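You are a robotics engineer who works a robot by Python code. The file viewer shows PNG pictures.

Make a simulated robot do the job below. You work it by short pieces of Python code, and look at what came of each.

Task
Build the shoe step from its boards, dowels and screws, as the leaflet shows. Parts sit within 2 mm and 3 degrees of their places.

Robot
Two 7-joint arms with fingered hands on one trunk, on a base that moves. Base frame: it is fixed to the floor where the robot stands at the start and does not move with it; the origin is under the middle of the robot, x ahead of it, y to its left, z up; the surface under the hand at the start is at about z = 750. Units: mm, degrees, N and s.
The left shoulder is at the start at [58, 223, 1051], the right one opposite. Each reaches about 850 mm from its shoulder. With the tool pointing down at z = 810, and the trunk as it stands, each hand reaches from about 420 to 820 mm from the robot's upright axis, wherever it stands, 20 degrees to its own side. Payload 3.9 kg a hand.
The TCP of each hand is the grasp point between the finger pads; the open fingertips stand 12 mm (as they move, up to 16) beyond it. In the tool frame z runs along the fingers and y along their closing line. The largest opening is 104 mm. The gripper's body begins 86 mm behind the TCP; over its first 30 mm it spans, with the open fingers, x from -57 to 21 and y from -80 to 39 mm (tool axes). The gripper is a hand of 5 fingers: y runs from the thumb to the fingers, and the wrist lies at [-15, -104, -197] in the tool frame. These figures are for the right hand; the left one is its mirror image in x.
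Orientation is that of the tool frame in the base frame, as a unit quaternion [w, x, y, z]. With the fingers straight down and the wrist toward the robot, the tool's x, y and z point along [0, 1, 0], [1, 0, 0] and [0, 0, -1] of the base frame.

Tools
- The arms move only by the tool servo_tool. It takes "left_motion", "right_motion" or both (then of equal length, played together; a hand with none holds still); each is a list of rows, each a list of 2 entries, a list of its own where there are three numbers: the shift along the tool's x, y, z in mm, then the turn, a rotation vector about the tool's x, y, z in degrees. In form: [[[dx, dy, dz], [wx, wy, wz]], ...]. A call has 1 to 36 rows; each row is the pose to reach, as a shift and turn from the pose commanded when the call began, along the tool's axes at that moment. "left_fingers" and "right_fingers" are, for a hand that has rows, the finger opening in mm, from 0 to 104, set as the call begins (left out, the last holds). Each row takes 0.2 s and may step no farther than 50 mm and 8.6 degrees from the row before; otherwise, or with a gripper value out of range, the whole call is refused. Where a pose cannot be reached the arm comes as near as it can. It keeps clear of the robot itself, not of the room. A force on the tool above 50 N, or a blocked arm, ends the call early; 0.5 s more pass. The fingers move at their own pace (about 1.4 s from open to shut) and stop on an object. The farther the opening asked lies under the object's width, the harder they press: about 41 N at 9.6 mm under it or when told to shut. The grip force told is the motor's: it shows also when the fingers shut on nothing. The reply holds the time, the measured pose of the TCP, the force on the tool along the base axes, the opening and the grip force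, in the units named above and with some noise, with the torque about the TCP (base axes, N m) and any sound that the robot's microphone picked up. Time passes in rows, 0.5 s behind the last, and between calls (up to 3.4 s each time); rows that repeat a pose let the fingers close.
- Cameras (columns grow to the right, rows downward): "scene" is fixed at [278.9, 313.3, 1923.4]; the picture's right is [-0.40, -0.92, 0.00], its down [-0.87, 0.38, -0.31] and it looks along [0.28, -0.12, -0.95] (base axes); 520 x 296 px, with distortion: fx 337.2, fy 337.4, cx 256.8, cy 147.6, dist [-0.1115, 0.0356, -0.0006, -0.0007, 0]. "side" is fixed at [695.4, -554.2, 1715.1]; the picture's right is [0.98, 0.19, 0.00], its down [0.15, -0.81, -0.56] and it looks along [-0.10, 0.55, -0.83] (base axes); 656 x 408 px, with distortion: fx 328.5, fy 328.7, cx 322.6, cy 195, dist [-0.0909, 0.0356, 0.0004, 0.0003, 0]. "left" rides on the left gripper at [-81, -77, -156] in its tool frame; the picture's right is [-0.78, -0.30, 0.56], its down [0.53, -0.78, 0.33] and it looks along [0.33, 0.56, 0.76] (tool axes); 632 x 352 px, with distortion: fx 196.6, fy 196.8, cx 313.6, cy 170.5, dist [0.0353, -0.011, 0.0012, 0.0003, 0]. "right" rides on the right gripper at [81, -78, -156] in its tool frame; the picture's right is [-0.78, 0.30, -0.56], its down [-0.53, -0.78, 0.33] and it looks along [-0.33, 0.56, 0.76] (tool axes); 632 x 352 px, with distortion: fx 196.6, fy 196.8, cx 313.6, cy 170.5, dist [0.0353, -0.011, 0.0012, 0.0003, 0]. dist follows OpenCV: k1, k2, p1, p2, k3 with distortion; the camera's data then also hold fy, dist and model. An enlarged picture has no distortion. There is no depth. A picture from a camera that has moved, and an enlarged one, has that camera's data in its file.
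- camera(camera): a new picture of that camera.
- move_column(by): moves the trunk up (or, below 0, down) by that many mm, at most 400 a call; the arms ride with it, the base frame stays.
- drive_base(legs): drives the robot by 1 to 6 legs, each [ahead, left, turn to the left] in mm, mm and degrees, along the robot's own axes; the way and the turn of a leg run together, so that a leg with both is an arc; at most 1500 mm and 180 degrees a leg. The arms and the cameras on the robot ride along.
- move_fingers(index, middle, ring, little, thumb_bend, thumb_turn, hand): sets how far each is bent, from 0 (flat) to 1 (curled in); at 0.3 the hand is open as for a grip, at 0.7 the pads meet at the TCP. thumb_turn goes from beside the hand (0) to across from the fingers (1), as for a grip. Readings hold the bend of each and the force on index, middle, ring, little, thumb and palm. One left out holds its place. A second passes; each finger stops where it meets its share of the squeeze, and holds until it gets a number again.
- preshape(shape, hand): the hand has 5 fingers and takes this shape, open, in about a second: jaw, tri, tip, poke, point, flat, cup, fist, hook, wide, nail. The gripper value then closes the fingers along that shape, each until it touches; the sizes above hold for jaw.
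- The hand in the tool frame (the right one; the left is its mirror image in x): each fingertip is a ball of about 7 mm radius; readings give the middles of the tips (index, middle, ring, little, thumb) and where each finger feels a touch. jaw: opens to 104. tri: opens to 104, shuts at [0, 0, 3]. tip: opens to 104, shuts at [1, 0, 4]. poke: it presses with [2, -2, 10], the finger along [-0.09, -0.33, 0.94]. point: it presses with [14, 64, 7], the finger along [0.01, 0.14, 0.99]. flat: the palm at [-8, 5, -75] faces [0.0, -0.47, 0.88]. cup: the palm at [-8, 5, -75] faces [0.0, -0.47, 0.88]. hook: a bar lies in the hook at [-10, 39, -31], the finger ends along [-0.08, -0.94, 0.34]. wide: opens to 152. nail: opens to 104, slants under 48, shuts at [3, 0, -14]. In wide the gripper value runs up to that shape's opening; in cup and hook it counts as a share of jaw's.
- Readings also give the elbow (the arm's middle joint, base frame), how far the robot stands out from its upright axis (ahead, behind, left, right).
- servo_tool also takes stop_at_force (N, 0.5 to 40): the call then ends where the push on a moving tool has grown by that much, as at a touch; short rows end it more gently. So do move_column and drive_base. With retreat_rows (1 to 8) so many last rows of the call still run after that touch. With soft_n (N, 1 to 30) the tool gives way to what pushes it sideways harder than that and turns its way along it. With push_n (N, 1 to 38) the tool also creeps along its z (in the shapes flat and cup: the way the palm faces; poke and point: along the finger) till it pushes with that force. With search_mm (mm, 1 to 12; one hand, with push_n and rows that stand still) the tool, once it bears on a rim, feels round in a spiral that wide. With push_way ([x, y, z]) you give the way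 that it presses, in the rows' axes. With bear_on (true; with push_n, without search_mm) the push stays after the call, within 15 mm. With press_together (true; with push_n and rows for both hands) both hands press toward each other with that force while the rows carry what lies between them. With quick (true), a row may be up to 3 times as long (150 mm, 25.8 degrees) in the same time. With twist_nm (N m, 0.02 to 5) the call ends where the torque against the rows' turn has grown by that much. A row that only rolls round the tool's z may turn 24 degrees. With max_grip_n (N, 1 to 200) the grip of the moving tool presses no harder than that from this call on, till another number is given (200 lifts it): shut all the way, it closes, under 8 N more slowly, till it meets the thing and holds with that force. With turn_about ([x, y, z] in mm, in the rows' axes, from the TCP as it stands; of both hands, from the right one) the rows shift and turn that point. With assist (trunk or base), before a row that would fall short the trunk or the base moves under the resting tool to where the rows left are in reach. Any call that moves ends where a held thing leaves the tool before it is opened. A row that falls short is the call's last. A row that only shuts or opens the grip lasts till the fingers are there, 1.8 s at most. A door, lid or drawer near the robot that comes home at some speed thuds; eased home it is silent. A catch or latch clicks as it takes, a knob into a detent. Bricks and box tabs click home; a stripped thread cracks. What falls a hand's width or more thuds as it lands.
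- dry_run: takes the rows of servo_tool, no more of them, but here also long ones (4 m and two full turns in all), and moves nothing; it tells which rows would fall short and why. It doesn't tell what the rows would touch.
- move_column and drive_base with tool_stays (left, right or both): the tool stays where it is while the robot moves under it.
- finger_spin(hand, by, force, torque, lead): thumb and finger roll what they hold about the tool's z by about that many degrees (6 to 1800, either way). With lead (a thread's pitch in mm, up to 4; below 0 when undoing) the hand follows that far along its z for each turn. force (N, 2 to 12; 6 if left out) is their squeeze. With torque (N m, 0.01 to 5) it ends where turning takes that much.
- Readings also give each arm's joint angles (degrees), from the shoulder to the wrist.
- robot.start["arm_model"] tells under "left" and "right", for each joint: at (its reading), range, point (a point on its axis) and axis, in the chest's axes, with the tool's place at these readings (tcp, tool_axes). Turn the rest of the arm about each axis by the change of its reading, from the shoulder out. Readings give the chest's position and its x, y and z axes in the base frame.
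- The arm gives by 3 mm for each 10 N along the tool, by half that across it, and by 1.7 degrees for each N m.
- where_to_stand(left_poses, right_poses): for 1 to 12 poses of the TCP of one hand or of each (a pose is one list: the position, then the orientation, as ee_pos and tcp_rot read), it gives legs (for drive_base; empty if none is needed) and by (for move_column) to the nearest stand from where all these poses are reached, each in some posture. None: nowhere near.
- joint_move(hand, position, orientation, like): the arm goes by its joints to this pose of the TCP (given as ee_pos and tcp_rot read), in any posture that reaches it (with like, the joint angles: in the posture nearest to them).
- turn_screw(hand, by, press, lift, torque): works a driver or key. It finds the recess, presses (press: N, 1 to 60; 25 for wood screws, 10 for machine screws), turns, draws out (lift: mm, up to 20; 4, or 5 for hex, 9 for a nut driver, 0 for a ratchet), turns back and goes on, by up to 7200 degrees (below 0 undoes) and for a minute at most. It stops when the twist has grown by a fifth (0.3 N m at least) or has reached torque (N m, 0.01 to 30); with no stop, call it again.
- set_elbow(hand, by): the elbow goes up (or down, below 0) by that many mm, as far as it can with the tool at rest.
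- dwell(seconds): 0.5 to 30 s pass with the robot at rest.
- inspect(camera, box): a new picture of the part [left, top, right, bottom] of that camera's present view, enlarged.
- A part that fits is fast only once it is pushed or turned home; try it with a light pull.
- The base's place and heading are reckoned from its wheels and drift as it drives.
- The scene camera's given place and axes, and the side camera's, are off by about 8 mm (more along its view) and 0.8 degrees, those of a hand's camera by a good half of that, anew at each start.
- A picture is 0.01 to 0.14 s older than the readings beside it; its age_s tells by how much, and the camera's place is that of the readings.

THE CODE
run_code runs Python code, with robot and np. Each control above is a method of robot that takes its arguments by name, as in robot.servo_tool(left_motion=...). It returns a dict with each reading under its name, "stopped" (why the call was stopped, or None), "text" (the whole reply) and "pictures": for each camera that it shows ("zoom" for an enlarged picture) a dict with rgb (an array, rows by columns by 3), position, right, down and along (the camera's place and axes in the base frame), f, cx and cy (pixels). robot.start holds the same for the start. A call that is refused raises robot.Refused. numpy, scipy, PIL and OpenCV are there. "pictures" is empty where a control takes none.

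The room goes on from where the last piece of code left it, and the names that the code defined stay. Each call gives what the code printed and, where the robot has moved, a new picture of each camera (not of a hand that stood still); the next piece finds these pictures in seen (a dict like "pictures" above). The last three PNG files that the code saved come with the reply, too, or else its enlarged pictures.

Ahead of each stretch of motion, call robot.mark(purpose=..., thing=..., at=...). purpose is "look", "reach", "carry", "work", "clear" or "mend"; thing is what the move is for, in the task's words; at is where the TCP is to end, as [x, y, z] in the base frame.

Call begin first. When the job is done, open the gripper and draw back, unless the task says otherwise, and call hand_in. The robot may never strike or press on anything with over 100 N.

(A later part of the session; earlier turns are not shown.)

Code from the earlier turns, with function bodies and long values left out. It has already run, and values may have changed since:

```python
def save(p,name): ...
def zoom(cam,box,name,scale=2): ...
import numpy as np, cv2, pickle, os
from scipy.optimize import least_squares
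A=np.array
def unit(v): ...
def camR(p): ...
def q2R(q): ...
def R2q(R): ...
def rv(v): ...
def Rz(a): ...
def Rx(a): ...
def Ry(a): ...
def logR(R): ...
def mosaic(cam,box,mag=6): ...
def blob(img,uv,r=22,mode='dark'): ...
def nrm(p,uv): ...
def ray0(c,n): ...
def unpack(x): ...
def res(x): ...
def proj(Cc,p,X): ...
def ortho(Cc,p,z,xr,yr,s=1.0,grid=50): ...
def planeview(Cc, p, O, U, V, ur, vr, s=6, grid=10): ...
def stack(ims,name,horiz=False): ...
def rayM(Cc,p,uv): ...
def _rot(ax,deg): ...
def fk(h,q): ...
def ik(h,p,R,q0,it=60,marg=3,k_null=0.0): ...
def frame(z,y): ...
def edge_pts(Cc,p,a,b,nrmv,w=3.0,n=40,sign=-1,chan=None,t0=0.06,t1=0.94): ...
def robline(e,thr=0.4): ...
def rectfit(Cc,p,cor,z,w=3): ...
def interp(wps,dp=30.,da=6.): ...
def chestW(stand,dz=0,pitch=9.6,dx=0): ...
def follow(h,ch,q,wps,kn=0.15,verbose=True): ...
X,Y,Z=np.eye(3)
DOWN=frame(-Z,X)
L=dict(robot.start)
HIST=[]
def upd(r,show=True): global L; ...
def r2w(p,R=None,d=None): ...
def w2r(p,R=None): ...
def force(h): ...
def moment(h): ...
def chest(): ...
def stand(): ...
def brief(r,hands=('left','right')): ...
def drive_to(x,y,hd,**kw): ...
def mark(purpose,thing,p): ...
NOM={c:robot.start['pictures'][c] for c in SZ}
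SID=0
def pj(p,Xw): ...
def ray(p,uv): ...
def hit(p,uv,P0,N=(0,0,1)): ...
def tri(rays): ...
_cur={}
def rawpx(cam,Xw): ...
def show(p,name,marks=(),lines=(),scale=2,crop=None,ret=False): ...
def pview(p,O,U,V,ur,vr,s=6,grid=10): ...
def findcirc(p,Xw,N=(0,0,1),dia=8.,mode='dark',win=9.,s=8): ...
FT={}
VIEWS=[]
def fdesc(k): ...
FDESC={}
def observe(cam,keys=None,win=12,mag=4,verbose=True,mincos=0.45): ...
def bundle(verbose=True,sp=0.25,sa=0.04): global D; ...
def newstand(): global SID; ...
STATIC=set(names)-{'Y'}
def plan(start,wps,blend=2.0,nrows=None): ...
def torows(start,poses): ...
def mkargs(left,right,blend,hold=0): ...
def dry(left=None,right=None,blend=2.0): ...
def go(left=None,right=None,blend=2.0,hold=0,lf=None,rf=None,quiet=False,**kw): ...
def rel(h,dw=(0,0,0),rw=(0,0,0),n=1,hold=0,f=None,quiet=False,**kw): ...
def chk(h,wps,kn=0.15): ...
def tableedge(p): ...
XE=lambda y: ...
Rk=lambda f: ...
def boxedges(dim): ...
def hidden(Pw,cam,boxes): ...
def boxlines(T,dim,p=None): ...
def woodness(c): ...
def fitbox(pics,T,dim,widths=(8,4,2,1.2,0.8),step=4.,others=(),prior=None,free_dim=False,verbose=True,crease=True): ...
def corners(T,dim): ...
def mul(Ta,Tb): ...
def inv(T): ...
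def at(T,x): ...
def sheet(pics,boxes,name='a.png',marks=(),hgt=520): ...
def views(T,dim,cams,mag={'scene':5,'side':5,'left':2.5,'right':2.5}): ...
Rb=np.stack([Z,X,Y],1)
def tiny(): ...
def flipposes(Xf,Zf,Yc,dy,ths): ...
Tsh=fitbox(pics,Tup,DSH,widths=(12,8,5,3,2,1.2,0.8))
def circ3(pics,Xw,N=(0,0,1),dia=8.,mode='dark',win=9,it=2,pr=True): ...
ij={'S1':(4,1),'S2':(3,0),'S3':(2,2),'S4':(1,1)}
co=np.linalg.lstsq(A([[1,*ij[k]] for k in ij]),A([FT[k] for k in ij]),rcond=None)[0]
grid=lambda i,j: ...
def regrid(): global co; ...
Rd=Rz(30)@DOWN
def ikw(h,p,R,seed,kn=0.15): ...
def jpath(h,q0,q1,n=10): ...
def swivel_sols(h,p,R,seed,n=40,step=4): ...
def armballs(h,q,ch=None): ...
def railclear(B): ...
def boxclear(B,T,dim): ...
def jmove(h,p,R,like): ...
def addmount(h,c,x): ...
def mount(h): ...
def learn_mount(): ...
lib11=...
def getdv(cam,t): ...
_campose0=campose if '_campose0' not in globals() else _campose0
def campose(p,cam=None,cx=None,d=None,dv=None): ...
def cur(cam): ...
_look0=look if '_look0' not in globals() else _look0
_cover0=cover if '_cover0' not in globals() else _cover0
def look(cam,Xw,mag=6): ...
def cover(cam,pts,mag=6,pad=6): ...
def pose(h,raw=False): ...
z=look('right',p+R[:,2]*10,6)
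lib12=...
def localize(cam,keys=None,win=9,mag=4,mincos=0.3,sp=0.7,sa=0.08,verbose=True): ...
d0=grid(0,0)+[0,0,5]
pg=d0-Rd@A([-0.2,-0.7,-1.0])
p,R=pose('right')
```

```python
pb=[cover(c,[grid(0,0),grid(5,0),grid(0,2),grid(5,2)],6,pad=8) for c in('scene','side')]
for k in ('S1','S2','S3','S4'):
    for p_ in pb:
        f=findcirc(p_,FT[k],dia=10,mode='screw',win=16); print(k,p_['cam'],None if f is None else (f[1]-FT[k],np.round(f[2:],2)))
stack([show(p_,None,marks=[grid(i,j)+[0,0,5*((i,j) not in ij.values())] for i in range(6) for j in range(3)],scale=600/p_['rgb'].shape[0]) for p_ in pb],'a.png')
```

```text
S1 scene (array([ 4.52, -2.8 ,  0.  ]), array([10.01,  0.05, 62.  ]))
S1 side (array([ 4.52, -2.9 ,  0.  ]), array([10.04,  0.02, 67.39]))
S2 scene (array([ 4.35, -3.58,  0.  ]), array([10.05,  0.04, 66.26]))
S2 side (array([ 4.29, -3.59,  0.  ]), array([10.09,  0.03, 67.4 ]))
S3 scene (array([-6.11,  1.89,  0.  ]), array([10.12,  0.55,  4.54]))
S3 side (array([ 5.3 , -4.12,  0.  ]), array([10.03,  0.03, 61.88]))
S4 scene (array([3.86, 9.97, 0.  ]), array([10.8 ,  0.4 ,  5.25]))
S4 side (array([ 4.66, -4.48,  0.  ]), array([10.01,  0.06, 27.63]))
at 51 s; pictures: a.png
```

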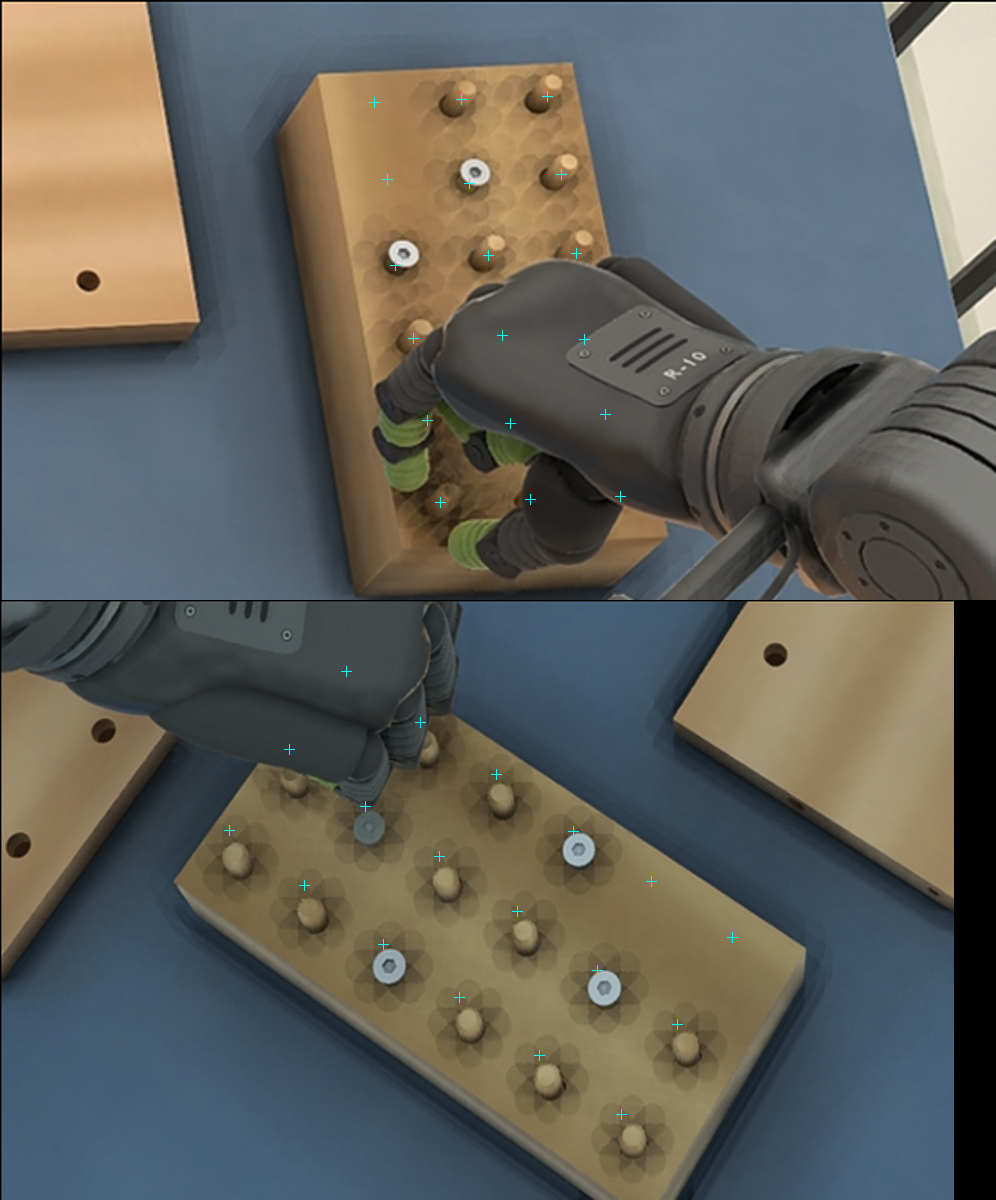

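```python
for k in ij: STATIC.discard(k)
BS={k:FT[k].copy() for k in ij}; BZ=np.mean([FT[k][2] for k in ij])
def blockfit(cams=('side','scene'),win=16):
    global co
    got={}
    for c in cams:
        p_=cover(c,[grid(0,0),grid(5,0),grid(0,2),grid(5,2)],6,pad=6)
        for k in ij:
            if k in GONE: continue
            f=findcirc(p_,grid(*ij[k]),dia=10,mode='screw',win=win)
            if f is not None and f[3]<0.15 and abs(f[2]-10)<0.4: got.setdefault(k,[]).append(f[1])
    src=A([grid(*ij[k]) for k in got]); dst=A([np.mean(got[k],0) for k in got]); a,b=src-src.mean(0),dst-dst.mean(0)
    th=np.degrees(np.arctan2((a[:,0]*b[:,1]-a[:,1]*b[:,0]).sum(),(a[:,:2]*b[:,:2]).sum())) if len(got)>1 else 0; Q=Rz(th); old=grid(0,0)
    co=A([dst.mean(0)+Q@(co[0]-src.mean(0)),Q@co[1],Q@co[2]]); print('block',list(got),'moved',(grid(0,0)-old).round(2),round(th,2))
GONE=set()
blockfit()
d0=grid(0,0)+[0,0,5]; p,R=pose('right'); e=at(inv((p,R)),d0)-A([-0.1,-0.5,-0.7]); print(e)
rel('right',R@e,n=2,hold=1)
localize('right'); p,R=pose('right'); print('dowel in tool',at(inv((p,R)),d0),L['right_fingertips'],L['right_finger forces'])
i1=show(look('right',p,6),None,marks=list(at((p,R),L['right_fingertips']))+[d0],scale=1.4)
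rel('right',f=0,max_grip_n=6,hold=2); print(L['right_fingertips'],L['right_finger forces'],L.get('right_touch'))
p,R=pose('right')
stack([i1,show(look('right',p,6),None,marks=list(at((p,R),L['right_fingertips']))+[d0],scale=1.4)],'a.png')
```

```text
block ['S1', 'S2', 'S3', 'S4'] moved [ 4.14 -5.07  0.  ] 1.01
[-6.47  0.52  1.07]
t=52.1 stopped=None | right joints allow a turn about the tool's z of: [0.0, 0.0]
  R [588.3 -99.8 808.2] z [-0.  0. -1.] y [ 0.87  0.5  -0.  ] F [-0.5  0.5 -0.2] M [0.   0.   0.01] gap 18.0 grip 0.0 q [  92   40 -119   74   95  -25    5]
  loc right ['A1', 'A2', 'A3', 'A4', 'A5', 'B1', 'B2', 'B4'] dv [ 1.22 -0.22  0.13  0.17  0.06  0.03] rms 0.03 max 0.07
dowel in tool [-0.22 -0.32 -1.4 ] [[0.3, 16.5, 4.6], [-9.4, -4.1, -48.3], [-25.1, -7.2, -54.7], [-36.4, -7.8, -62.3], [-0.6, -17.3, 3.3]] [0.0, 0.0, 0.1, 0.0, 0.0, 0.1]
t=53.7 stopped=None | right joints allow a turn about the tool's z of: [0.0, 0.0]
  R [588.3 -99.4 808. ] z [-0.  0. -1.] y [ 0.87  0.5  -0.  ] F [ 0.2  0.6 -0.4] M [ 0.03 -0.01  0.  ] gap 3.2 grip 5.7 q [  92   40 -119   74   95  -25    5]
[[1.9, 6.8, 4.4], [-9.2, -3.5, -54.8], [-24.4, -7.0, -61.1], [-35.8, -7.6, -66.9], [0.3, -10.0, 2.8]] [5.6, 0.0, 0.0, 0.0, 5.0, 0.0] [[-0.1, 3.0, 5.0], None, None, None, [-1.4, -5.2, 2.8]]
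at 54 s; pictures: scene, right, side, a.png
```

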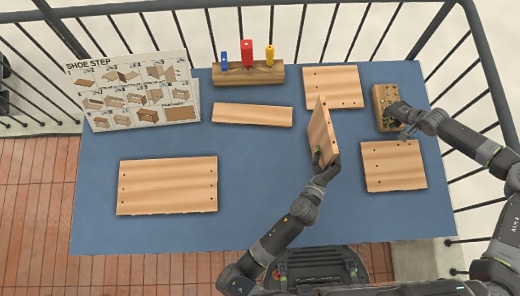

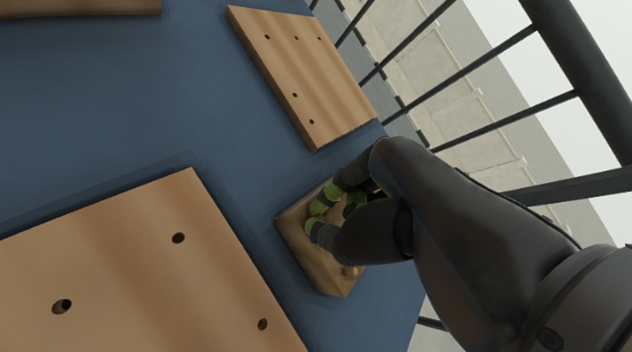

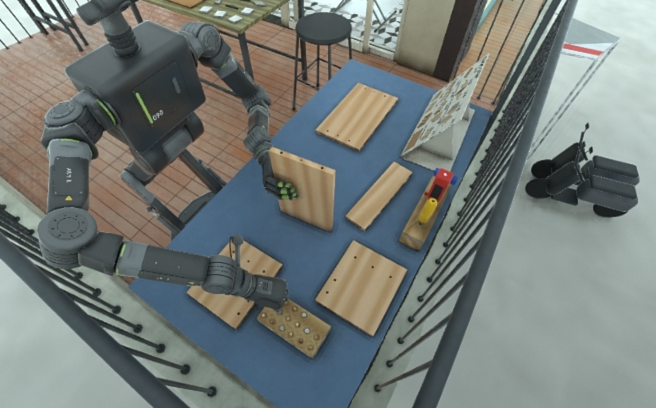

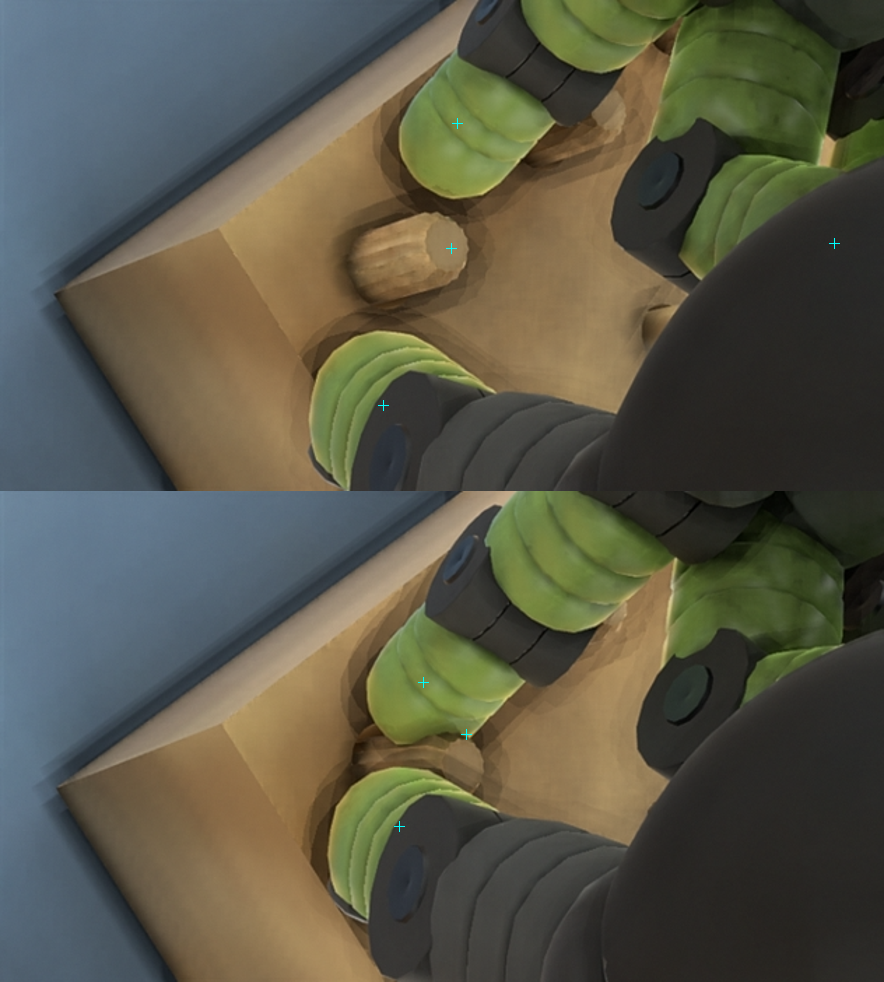

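```python
def pinch(h='right'):
    tp=A(L[h+'_fingertips']); tc=L.get(h+'_touch'); out=[]
    for i in(0,4):
        if tc and tc[i] is not None: c=A(tc[i]); out.append(c[:2]+4*unit(c[:2]-tp[i,:2]))
    print('  tips',tp[[0,4]].tolist(),'touch',None if not tc else [tc[0],tc[4]],'axis',np.round(out,1).tolist(),'F',L[h+'_finger forces'][0],L[h+'_finger forces'][4]); return out
L.pop('right_touch',None)
rel('right',R@A([-2.3,-0.5,0.2]),n=3,f=14,hold=1)
rel('right',f=0,max_grip_n=6,hold=1); pinch()
localize('right'); p,R=pose('right'); blockfit(('side',)); d0=grid(0,0)+[0,0,5]; print('dowel in tool',at(inv((p,R)),d0))
show(look('right',p,6),'a.png',marks=list(at((p,R),L['right_fingertips']))+[d0],scale=2)
```

```text
t=59.6 stopped=None | right joints allow a turn about the tool's z of: [0.0, 0.0]
  R [ 589.8 -103.1  808.9] z [-0.    0.01 -1.  ] y [0.86 0.5  0.  ] F [ 0.9 -0.6 -0.3] M [-0.01 -0.04  0.  ] gap 13.9 grip 0.0 q [  92   40 -119   74   96  -25    4]
t=61.6 stopped=None | right joints allow a turn about the tool's z of: [0.0, 0.0]
  R [ 590.  -103.   809.2] z [ 0.    0.01 -1.  ] y [0.86 0.5  0.  ] F [0.5 0.4 0.9] M [0.01 0.   0.  ] gap 2.8 grip 5.9 q [  92   40 -119   74   96  -25    4]
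  tips [[2.2, 9.8, 4.4], [-0.3, -9.0, 2.6]] touch [[2.2, 4.8, 4.5], [0.9, -4.4, 3.1]] axis [[2.2, 0.8], [1.9, -0.5]] F 7.3 5.5
  loc right ['A1', 'A2', 'A3', 'A4', 'A5', 'B1', 'B2', 'B4'] dv [-0.4  -0.59  0.68 -0.01 -0.    0.01] rms 0.03 max 0.07
block ['S1', 'S2', 'S3'] moved [-0.24 -0.22  0.  ] 0.12
dowel in tool [ 2.14 -0.   -1.81]
at 63 s; pictures: scene, side, a.png
```

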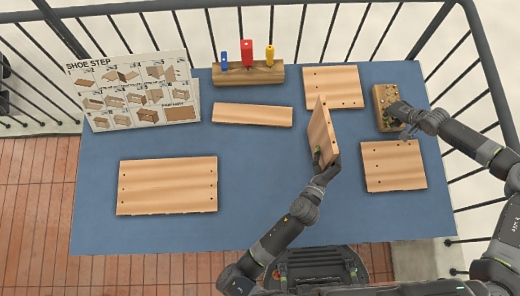

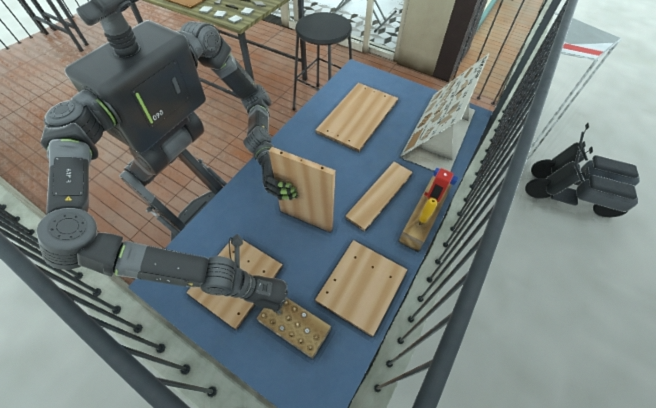

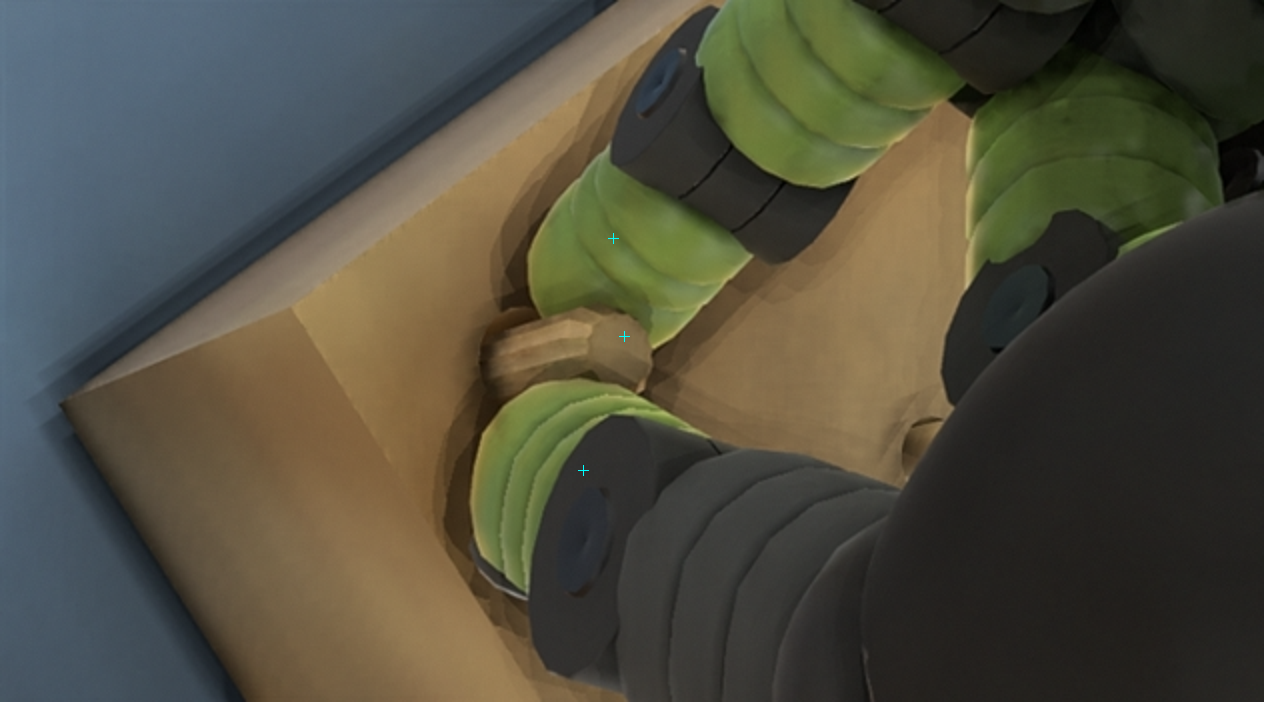

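```python
mark('carry','dowel',p+[0,0,30])
r=rel('right',(0,0,26),n=7,stop_at_force=2.5); pinch()
p,R=pose('right')
stack([show(look('right',p+R[:,2]*10,6),None,marks=[at((p,R),[1.5,0,-1.8]),at((p,R),[1.5,0,28.2])],scale=1.5),show(look('scene',p,6),None,crop=(p,90),scale=3)],'a.png',True)
```

```text
t=64.8 stopped=None | right joints allow a turn about the tool's z of: [0.0, 0.0]
  R [ 588.9 -101.3  833.8] z [-0.  0. -1.] y [ 0.86  0.5  -0.  ] F [1.  0.4 0.2] M [ 0.01 -0.01  0.  ] gap 2.0 grip 6.1 q [  96   41 -120   77   97  -26    5]
  tips [[2.6, 7.0, 5.2], [0.8, -10.4, 2.4]] touch [[1.6, 3.7, 4.9], [1.6, -4.5, 3.4]] axis [[0.4, -0.1], [2.1, -0.5]] F 5.5 5.5
at 65 s; pictures: scene, right, side, a.png
```

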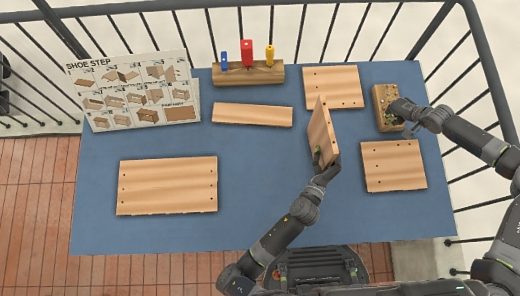

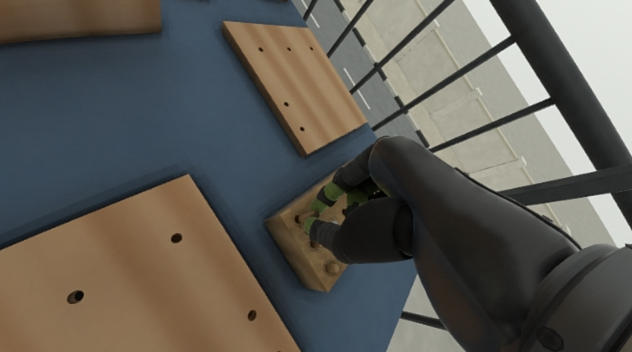

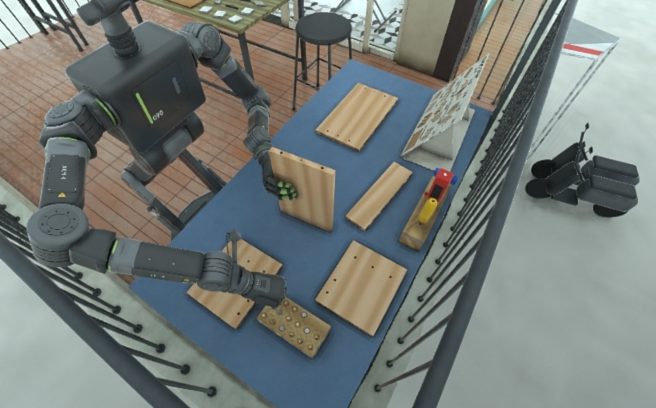

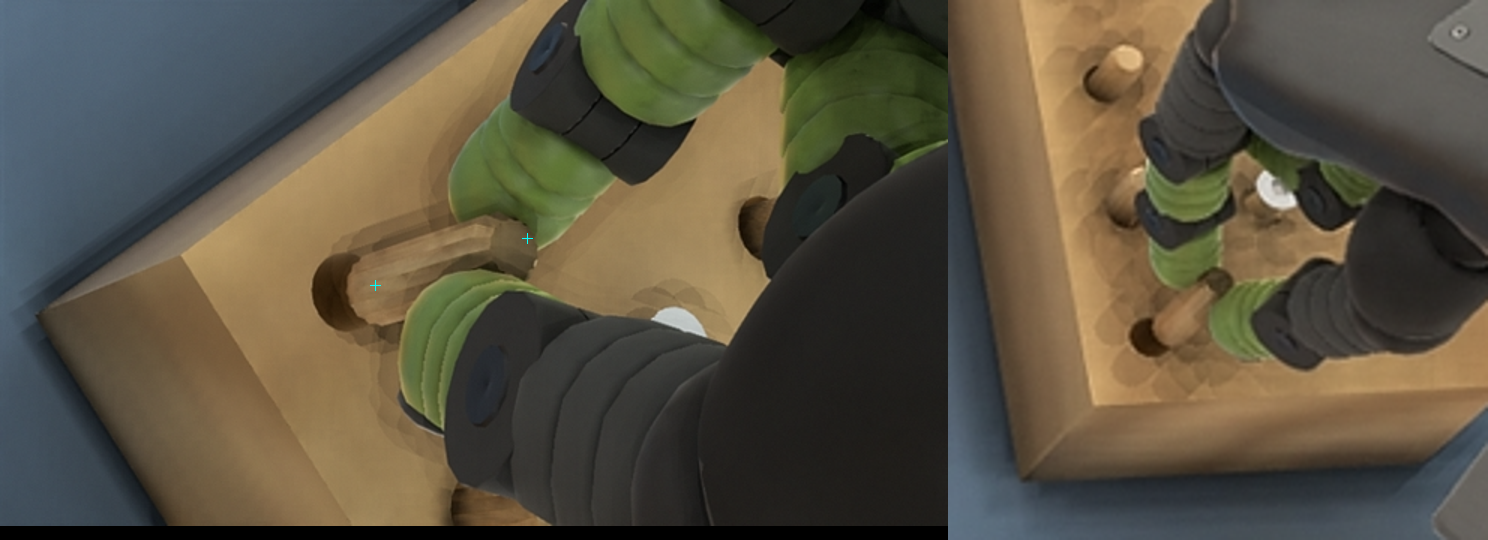

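```python
DSH=A([303.4,187.9,16.0])
pics=views(Tsh,DSH,['scene','side'])
Tsh,dd=fitbox(pics,Tsh,DSH,widths=(6,3,2,1.2,0.8),free_dim=True); print(logR(Tsh[1]@Rb.T),corners(Tsh,dd)[:,2]); DSH=dd
Hs=[circ3(pics,at(Tsh,[DSH[0]/2,b,0]),N=Tsh[1][:,0],dia=8) for b in(60,-60)]
Rd2=Rz(15)@DOWN
tipT=A([1.5,-0.3,28.2])
def hover(H,R,tip,h): return H+[0,0,h]-R@tip
ph=hover(Hs[0],Rd2,tipT,9)
p,R=pose('right')
w=[(p+[0,0,25],R,25),(A([575,-30,1060]),Rz(20)@DOWN),(ph+[0,-60,35],Rd2),(ph+[0,0,22],Rd2,30),(ph,Rd2,12)]
r=dry(right=w)
if 'fall short' not in r['text']:
    mark('carry','dowel',ph-[0,0,25])
    go(right=w,hold=1); pinch()
    p,R=pose('right'); tp=at((p,R),tipT)
    zs=[look(c,tp,6) for c in('right','scene','side')]
    stack([show(z,None,marks=[tp,at((p,R),tipT-[0,0,30]),Hs[0]],crop=(tp,150 if z['cam']=='right' else 75),scale=1.7 if z['cam']=='right' else 3.4) for z in zs],'a.png',True)
```

```text
fit [501.94 174.53 902.26] sd [0.02 0.01 0.03 0.   0.01 0.01 0.07 0.04 0.02] [('scene', 291, 283, 0.04), ('side', 345, 340, 0.06)] [303.17 187.67  15.95]
[-0.52 -0.05  6.23] [ 750.72  750.58  750.79  750.65 1053.88 1053.74 1053.95 1053.81]
    [ 561.36  182.38 1053.9 ] [0.09, 0.09] [('scene', np.float64(8.0)), ('side', np.float64(8.0))]
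    [ 442.1   169.36 1053.87] [0.09, 0.09] [('scene', np.float64(8.1)), ('side', np.float64(7.9))]
rows 16 every row is in reach
right fingertips at the last pose, as now bent (base frame): [[602.0, -31.0, 1087.0], [591.0, -40.0, 1150.0], [586.0, -56.0, 1157.0], [584.0, -68.0, 1162.0], [584.0, -30.0, 1089.0]]
t=68.6 stopped=None | right joints allow a turn about the tool's z of: [60.0, -80.0]
  R [ 562.9  181.4 1089.7] z [ 0.  0. -1.] y [0.97 0.26 0.  ] F [ 0.  -0.3  0.4] M [0.04 0.01 0.  ] gap 1.9 grip 5.7 q [ 124    5 -114   73   96  -57   54]
  tips [[1.4, 8.0, 4.4], [0.8, -10.4, 2.4]] touch [[2.2, 3.9, 5.0], [2.0, -4.4, 2.5]] axis [[3.0, -0.0], [2.8, -0.5]] F 5.5 5.5
at 69 s; pictures: scene, right, side, a.png
```

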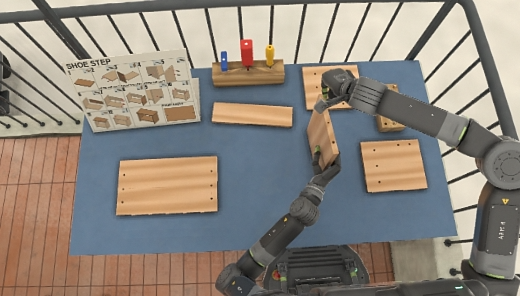

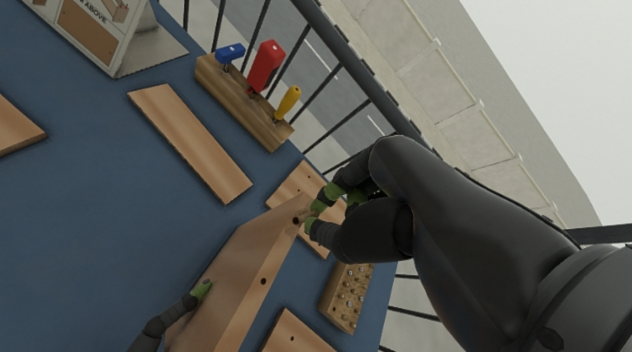

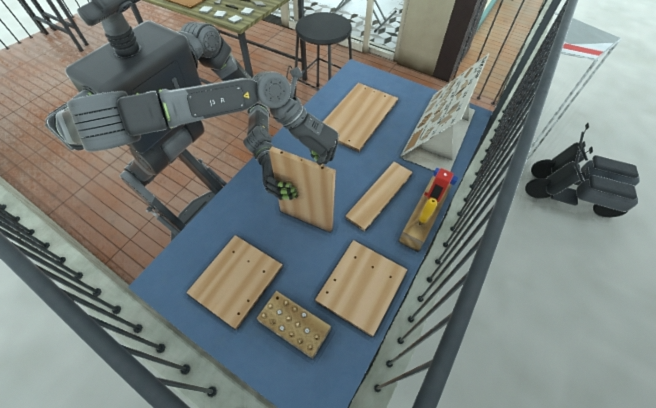

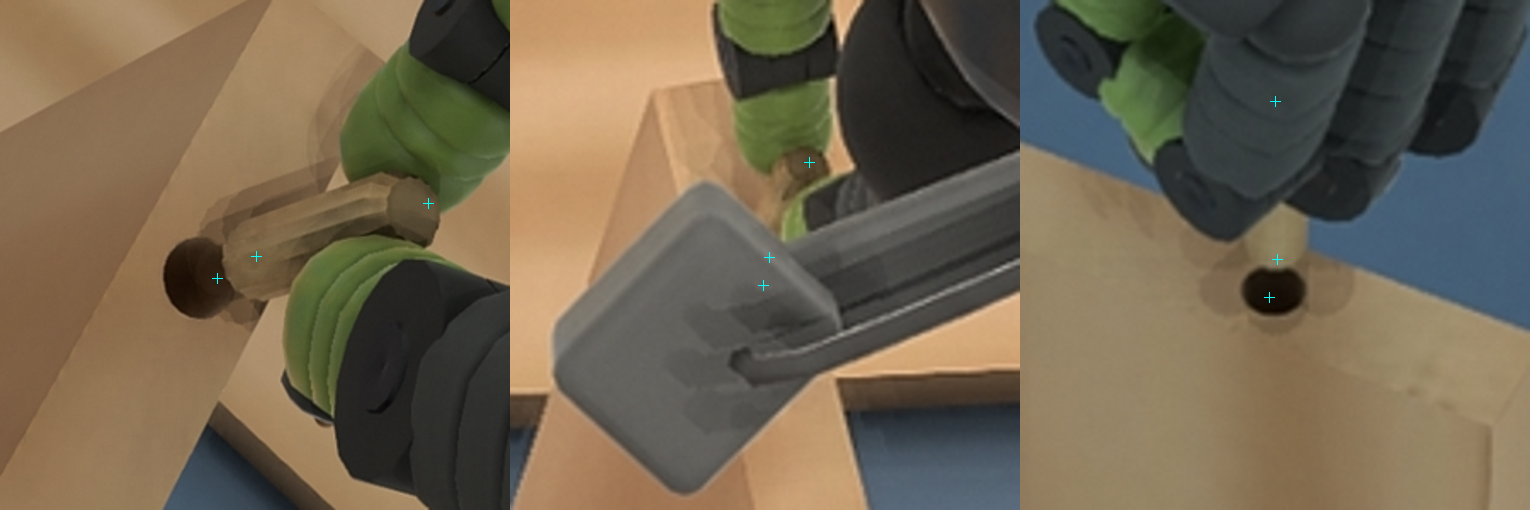

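```python
lib13=r'''
DL=30.
def dowelpts(prof=None):
    prof=prof or [(0,2.8),(1.2,3.95),(DL-1.2,3.95),(DL,2.8)]; th=np.linspace(0,2*np.pi,48,endpoint=False)
    return np.concatenate([np.stack([r*np.cos(th),r*np.sin(th),np.full(48,s)],1) for s,r in prof])
def axR(d):
    d=unit(d); u=unit(np.cross([0,1,0.01],d)); return np.stack([u,np.cross(d,u),d],1)
def outline(p,T,Pl):
    uv=pj(p,at(T,Pl)); idx=cv2.convexHull(uv.astype(np.float32),returnPoints=False).ravel(); return idx,uv
def fitdowel(pics,tip,up,prior=None,widths=(2.5,1.5,0.8,0.5),prof=None,srange=(-1,99),verbose=True,wood=True):
    Pl=dowelpts(prof); T=(A(tip,float),axR(up))
    for p in pics: p['pose']=campose(p); p['_f']=cv2.GaussianBlur(np.asarray(p['rgb']).astype(np.float32),(0,0),0.8)
    for w in widths:
        ob=[]
        for p in pics:
            idx,uv=outline(p,T,Pl); cen=uv.mean(0); k=p['f']/((T[0]-p['pose'][0])@p['pose'][1][:,2]); ring=np.concatenate([Pl[idx],Pl[idx[:1]]]); u2=pj(p,at(T,ring))
            cum=np.concatenate([[0],np.cumsum(np.linalg.norm(np.diff(u2,axis=0),axis=1))]); ss=np.arange(0,cum[-1],0.6*k)
            P3=np.stack([np.interp(ss,cum,ring[:,j]) for j in range(3)],1); P2=pj(p,at(T,P3)); tg=np.roll(P2,-1,0)-np.roll(P2,1,0); N=np.stack([tg[:,1],-tg[:,0]],1); N/=np.linalg.norm(N,axis=1)[:,None]; N*=np.sign(((P2-cen)*N).sum(1))[:,None]
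            o=np.linspace(-w-0.7,w+0.7,int((w+0.7)*24)|1); S_=(P2[:,None]+o[None,:,None]*k*N[:,None]).astype(np.float32); c=cv2.remap(p['_f'],S_[...,0],S_[...,1],cv2.INTER_LINEAR)
            g=np.linalg.norm(np.gradient(c,axis=1),axis=2)/((o[1]-o[0])*k); ci=np.roll(c,6,1); ok=((ci[...,0]>ci[...,1]*1.08)&(ci[...,0]>45)&(woodness(ci)>0.08)) if wood else np.ones(g.shape,bool)
            co_=np.roll(c,-6,1); ok&=~((co_[...,1]>co_[...,0]*1.03)&(co_[...,1]>co_[...,2]*1.2))
            sc=np.minimum(g,12+0.1*g)*ok*(1-0.5*(o/(w+0.7))**2); sc[:,:6]=0; sc[:,-6:]=0; i=sc.argmax(1); m=(sc.max(1)>1.5)&(P3[:,2]>srange[0])&(P3[:,2]<srange[1])
            if m.sum(): ob.append((p,P3[m],(P2+o[i][:,None]*k*N)[m],N[m],k,np.minimum(1,g[np.arange(len(i)),i]/6)[m]))
        def TT(x): return T[0]+x[:3],rv(T[1][:,:2]@x[3:5])@T[1]
        def rs(x):
            t=TT(x); r=[((pj(p,at(t,P3))-Q)*N).sum(1)/k*wt/max(0.12,w/5) for p,P3,Q,N,k,wt in ob]
            return np.concatenate(r+[x[:3]/3,x[3:]/10]+([prior(t)] if prior else []))
        so=least_squares(rs,np.zeros(5),loss='cauchy'); T=TT(so.x)
    if verbose:
        print('dowel tip',T[0].round(2),'up',T[1][:,2].round(3),'sd',np.sqrt(np.diag(np.linalg.pinv(so.jac.T@so.jac))).round(2),[(p['cam'],len(P3),int((np.abs(((pj(p,at(T,P3))-Q)*N).sum(1)/k)<0.2).sum())) for p,P3,Q,N,k,wt in ob])
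    return T
def showdowel(pics,T,marks=(),name='a.png',prof=None,rad=22,px=500,lines=()):
    Pl=dowelpts(prof); ims=[]
    for p in pics:
        idx,_=outline(p,T,Pl); c=at(T,[0,0,8]); t,R=campose(p); r=int(rad*p['f']/((c-t)@R[:,2]))
        ims.append(show(p,None,marks=marks,lines=[at(T,Pl[list(idx)+[idx[0]]])]+list(lines),crop=(c,r),scale=px/2/r))
    stack(ims,name,True)
def ring(H,r=4.):
    th=np.linspace(0,2*np.pi,25); return A(H)+np.stack([r*np.cos(th),r*np.sin(th),0*th],1)
TMPN=[0]
def tmpfeat(pts,dias,N=(0,0,1)):
    ks=[]
    for x,d in zip(pts,dias): TMPN[0]+=1; k='x%d'%TMPN[0]; FT[k]=A(x,float); FDESC[k]=('dark',d,N); ks.append(k)
    return ks
'''
open('lib13.py','w').write(lib13); exec(lib13)
def refit_shelf():
    global Tsh
    pics=views(Tsh,DSH,['scene','side']); Tsh=fitbox(pics,Tsh,DSH,widths=(4,2,1.2,0.8)); print('  shelf rot',logR(Tsh[1]@Rb.T)); return [at(Tsh,[DSH[0]/2,b,0]) for b in(60,0,-60)]
Hs=refit_shelf(); print(Hs)
ks=tmpfeat(Hs,(8,5,8)); localize('right',keys=ks+['E','K','A1','A2','A3','A4','A5','B4','B5'],win=8,sp=1.0); 
p,R=pose('right'); tp=at((p,R),tipT); zs=[look(c,tp,6) for c in('right','side','scene')]
top0=at((p,R),[1.5,-0.4,-1.8])
Td=fitdowel(zs,tp,-R[:,2],prior=lambda t:(at(t,[0,0,DL])-top0)/0.7)
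print('tip in tool',at(inv((p,R)),Td[0]),'top',at(inv((p,R)),at(Td,[0,0,DL])),'hole-tip',Hs[0]-Td[0])
showdowel(zs,Td,lines=[ring(Hs[0])])
```

```text
fit [501.86 175.17 902.29] sd [0.02 0.01 0.03 0.   0.01 0.01] [('scene', 266, 242, 0.06), ('side', 341, 327, 0.06)] 
  shelf rot [-0.75 -0.06  6.24]
[array([ 561.24,  183.66, 1053.88]), array([ 501.59,  177.14, 1053.86]), array([ 441.95,  170.62, 1053.84])]
  loc right ['x1', 'x2', 'E', 'K', 'A1', 'A2'] dv [ 0.96 -0.71 -0.36  0.02  0.03  0.05] rms 0.03 max 0.07
dowel tip [ 562.44  182.95 1062.87] up [-0.07  0.03  1.  ] sd [0.05 0.04 0.07 0.15 0.17] [('right', 68, 48), ('side', 25, 13), ('scene', 33, 22)]
tip in tool [ 1.81 -0.87 27.93] top [ 3.42 -2.63 -1.97] hole-tip [-1.2   0.71 -8.99]
at 69 s; pictures: a.png
```

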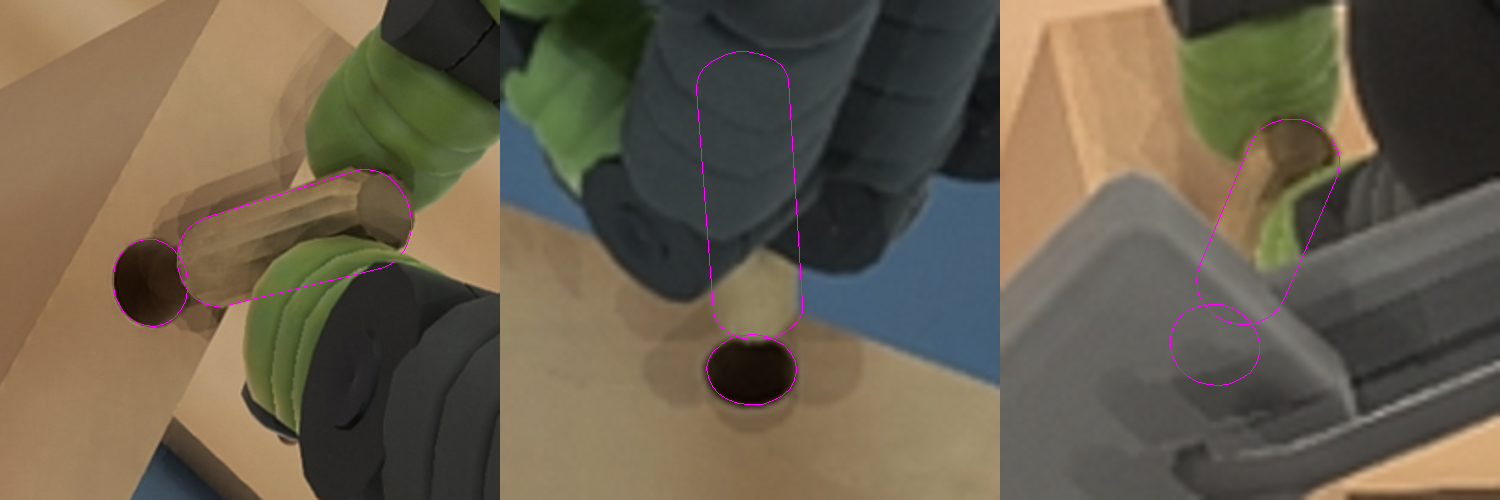

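```python
def align_rot(a,b):
    a,b=unit(a),unit(b); c=np.cross(a,b); s=np.linalg.norm(c); return np.eye(3) if s<1e-9 else rv(c/s*np.degrees(np.arctan2(s,a@b)))
def feed(h,Td,H,up,depth=13.,frac=0.85,stop=5):
    p,R=pose(h); Q=rv(frac*logR(align_rot(Td[1][:,2],up))); up=unit(up)
    f=lambda z:(H+up*z+Q@(p-Td[0]),Q@R)
    w=[f(3.5)+(3.5,2.),f(-depth)+(3.5,2.)]
    r=go(**{h:w},blend=1.0,stop_at_force=stop); p2,R2=pose(h,True); p1,R1=pose(h,True)
    return r
mark('work','dowel',Hs[0]+[0,0,14])
pr0=pose('right',True); tipL=at(inv(pose('right')),Td[0])
feed('right',Td,Hs[0],Tsh[1][:,0]); pinch()
print('tip depth about',Hs[0][2]-at(pose('right'),tipL)[2])
zs=[look(c,Hs[0],6) for c in('right','side')]
stack([show(z,None,crop=(Hs[0]+[0,0,5],160 if z['cam']=='right' else 75),scale=1.7 if z['cam']=='right' else 3.6) for z in zs],'a.png',True)
```

```text
t=70.8 stopped=None | right joints allow a turn about the tool's z of: [60.0, -80.0]
  R [ 565.1  179.7 1069.2] z [-0.06  0.02 -1.  ] y [ 0.97  0.26 -0.05] F [ 1.8 -0.4  0.8] M [ 0.03  0.01 -0.02] gap 1.0 grip 2.6 q [ 122    5 -115   71   99  -56   52]
  tips [[1.9, 4.3, 3.8], [-0.1, -4.8, 1.2]] touch [[2.2, 3.9, 5.0], [2.0, -4.4, 2.5]] axis [[4.6, 0.7], [5.9, -3.7]] F 0.0 0.1
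tip depth about 12.416405966893763
at 71 s; pictures: scene, right, side, a.png
```

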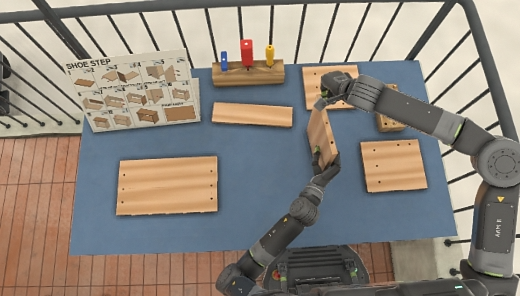

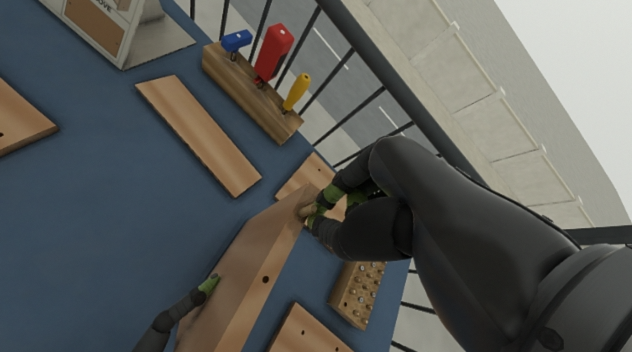

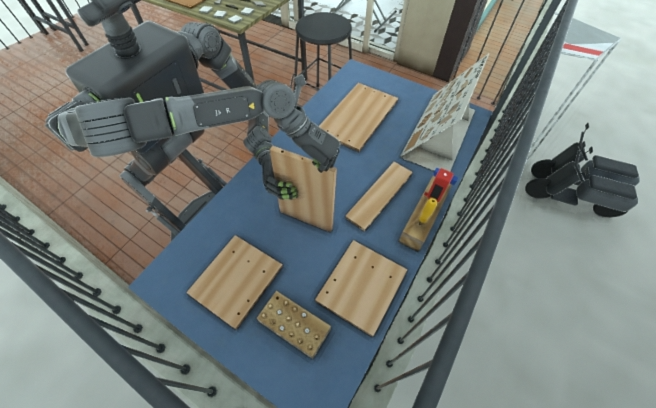

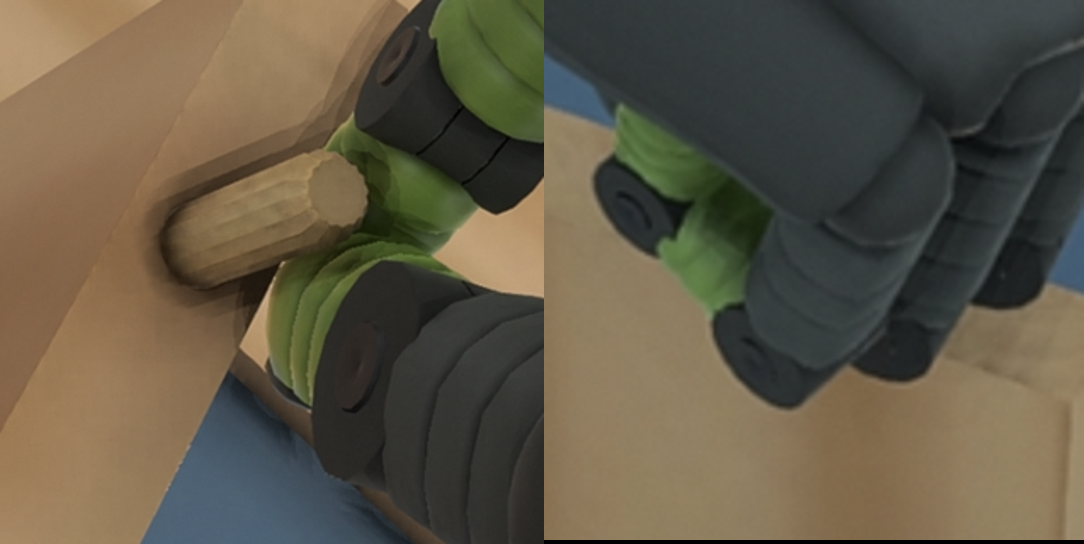

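```python
def upd(r,show=True):
    global L
    old={k:v for k,v in L.items() if not k.endswith('_touch')}; L={**old,**r}; HIST.append({k:v for k,v in r.items() if k!='pictures'})
    if show: brief(r)
    return r
Hs=refit_shelf(); print(Hs)
ks=tmpfeat(Hs[1:],(5,8)); localize('right',keys=ks+['E','K','A1','A2','A3','A4','A5','B4','B5'],win=8,sp=1.0)
up=Tsh[1][:,0]; zs=[look(c,Hs[0],6) for c in('right','scene')]
Td=fitdowel(zs,Hs[0]-up*7,up,srange=(9,99),widths=(3,2,1,0.5),prior=lambda t:np.cross(Hs[0]-t[0],t[1][:,2])/0.3)
top=at(Td,[0,0,DL]); print('sticks out',(top-Hs[0])@up,'top in tool',at(inv(pose('right')),top))
showdowel(zs,Td,lines=[ring(Hs[0])]); print(pose('left')[0],force('left'))
```

```text
fit [501.73 176.8  902.42] sd [0.02 0.01 0.03 0.   0.01 0.01] [('scene', 271, 254, 0.04), ('side', 332, 314, 0.06)] 
  shelf rot [-2.1  -0.16  7.42]
[array([ 560.44,  190.06, 1053.93]), array([ 500.95,  182.31, 1053.9 ]), array([ 441.45,  174.56, 1053.87])]
  loc right ['x4', 'E', 'K', 'A1'] dv [-0.18 -0.47 -0.81 -0.01 -0.04  0.08] rms 0.04 max 0.07
dowel tip [ 560.02  189.98 1046.97] up [0.06 0.01 1.  ] sd [0.54 0.26 1.35 1.49 2.75] [('right', 61, 43)]
sticks out 22.97989992508562 top in tool [10.45 -0.74 -6.73]
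[475.78 173.61 898.96] [-1.    1.76  1.7 ]
at 71 s; pictures: a.png
```

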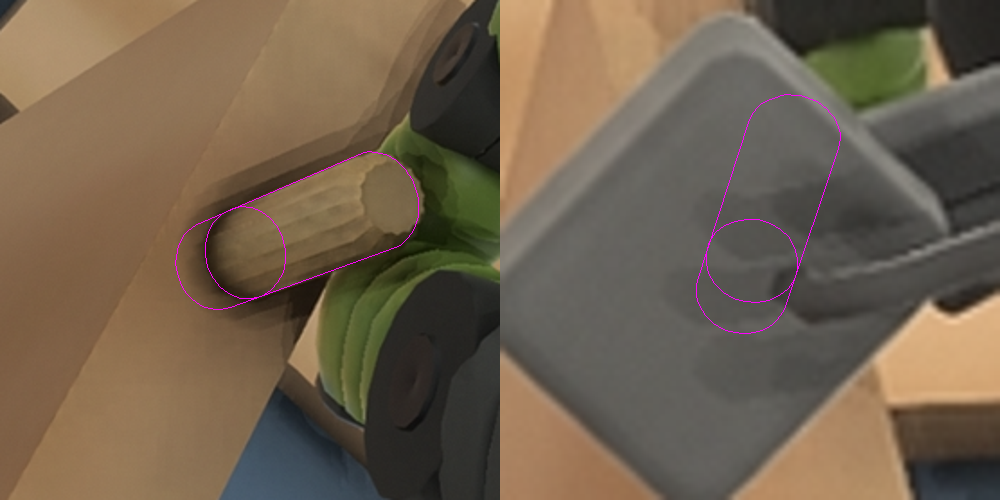

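```python
blockfit()
def dowelscan(keys):
    ps=[cover(c,[grid(0,0),grid(5,0),grid(0,2),grid(5,2)],6,pad=6) for c in('scene','side')]; out={}
    for k in keys:
        g=grid(*k)+[0,0,4.6]; fs=[findcirc(p_,g,dia=5.6,mode='bright',win=6) for p_ in ps]
        print(k,[None if f is None else ((f[1]-g)[:2].round(1).tolist(),round(f[2],1),round(f[3],2)) for f in fs])
dowelscan([(0,1),(0,2),(1,0),(1,2),(2,0),(2,1),(3,1),(3,2),(4,2),(5,1),(5,2)]); tiny()
```

```text
block ['S1', 'S2', 'S3', 'S4'] moved [0.02 0.14 0.  ] -0.06
(0, 1) [([0.6, -0.5], np.float64(5.9), 0.24), ([-0.2, -0.0], np.float64(6.2), 0.34)]
(0, 2) [([2.0, 2.0], np.float64(5.4), 0.65), ([-0.3, 0.6], np.float64(5.9), 0.33)]
(1, 0) [([-2.2, 3.6], np.float64(5.6), 0.43), ([0.9, 1.0], np.float64(6.0), 0.22)]
(1, 2) [([2.0, -2.4], np.float64(5.6), 0.47), ([0.1, -0.5], np.float64(6.2), 0.35)]
(2, 0) [([0.0, 1.7], np.float64(6.0), 0.42), ([-0.2, -0.4], np.float64(6.3), 0.36)]
(2, 1) [([-0.4, 1.1], np.float64(5.9), 0.52), ([0.4, -0.7], np.float64(5.8), 0.27)]
(3, 1) [([0.5, 1.8], np.float64(5.6), 0.5), ([-0.0, -0.2], np.float64(5.9), 0.29)]
(3, 2) [([-2.4, -1.8], np.float64(5.9), 0.35), ([0.2, 0.2], np.float64(6.2), 0.32)]
(4, 2) [([1.1, -1.2], np.float64(6.0), 0.46), ([-0.6, -0.5], np.float64(5.7), 0.26)]
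(5, 1) [([-0.1, -0.2], np.float64(5.7), 0.45), ([1.6, -1.6], np.float64(6.2), 0.54)]
(5, 2) [([-0.1, -0.1], np.float64(5.5), 0.28), ([-0.4, 0.1], np.float64(5.9), 0.31)]
at 71 s; pictures: none, as the robot has not moved
```

```python
AIM=A([1.1,-0.5,-1.6])
def finddowel(k,name='a.png',h='right'):
    g=grid(*k); top0=g+[0,0,4.8]; z=look(h,top0,6)
    def prior(t):
        tp=at(t,[0,0,DL]); mid=at(t,[0,0,DL-14.2]); return np.concatenate([[(tp[2]-top0[2])/0.1],(mid-g)[:2]/0.6])
    T=fitdowel([z],top0-[0,0,DL],Z,prior=prior,srange=(18,99),widths=(2.5,1.5,0.8,0.5),verbose=False); top=at(T,[0,0,DL]); print('  dowel',k,'top off',(top-top0).round(2),'up',T[1][:,2].round(3))
    if name: showdowel([z],T,name=name,marks=[top]+list(at(pose(h),L[h+'_fingertips'])[[0,4]]),rad=30,px=600)
    return top
k=(0,1); Rd=Rz(30)@DOWN; pg=grid(*k)+[0,0,4.8]-Rd@AIM
p,R=pose('right'); pl,Rl=pose('left',True)
w=[(p+[0,-4,24],R,14),(p+[0,-70,40],R),(pg+[0,30,130],Rd),(pg+[0,0,45],Rd),(pg+[0,0,21],Rd,16)]
r=dry(right=w)
if 'fall short' not in r['text']:
    mark('reach','dowel',pg)
    go(right=w,left=[(pl+[0.5,-4,0],Rl)],rf=18,hold=1)
    localize('right'); top=finddowel(k); print(at(inv(pose('right')),top))
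```

```text
rows 16 every row is in reach
right fingertips at the last pose, as now bent (base frame): [[509.0, -329.0, 826.0], [505.0, -340.0, 887.0], [504.0, -358.0, 894.0], [505.0, -370.0, 899.0], [500.0, -333.0, 827.0]]
t=74.6 stopped=None | left joints allow a turn about the tool's z of: [110.0, -60.0] | right joints allow a turn about the tool's z of: [0.0, 0.0]
  L [476.3 167.  899.5] z [ 0.99  0.11 -0.02] y [ 0.1  -0.99 -0.12] F [0.2 0.1 0.4] M [ 0.05 -0.04  0.02] gap 8.1 grip 41.1 q [ 12  23 -42 118 -16 -29 -56]
  R [ 587.7 -131.   829.3] z [-0.  0. -1.] y [ 0.87  0.5  -0.  ] F [-0.5 -0.5  0.8] M [ 0.03  0.01 -0.04] gap 18.5 grip 0.1 q [  94   44 -117   75   99  -28   -2]
  loc right ['A1', 'A2', 'A3', 'A4', 'A5', 'B1', 'B2', 'B4', 'B5'] dv [ 0.5  -0.11  0.5   0.04  0.05  0.01] rms 0.03 max 0.05
  dowel (0, 1) top off [-0.47 -0.01  0.  ] up [-0.06  0.02  1.  ]
[ 0.54  0.53 19.14]
at 75 s; pictures: scene, right, left, side, a.png
```

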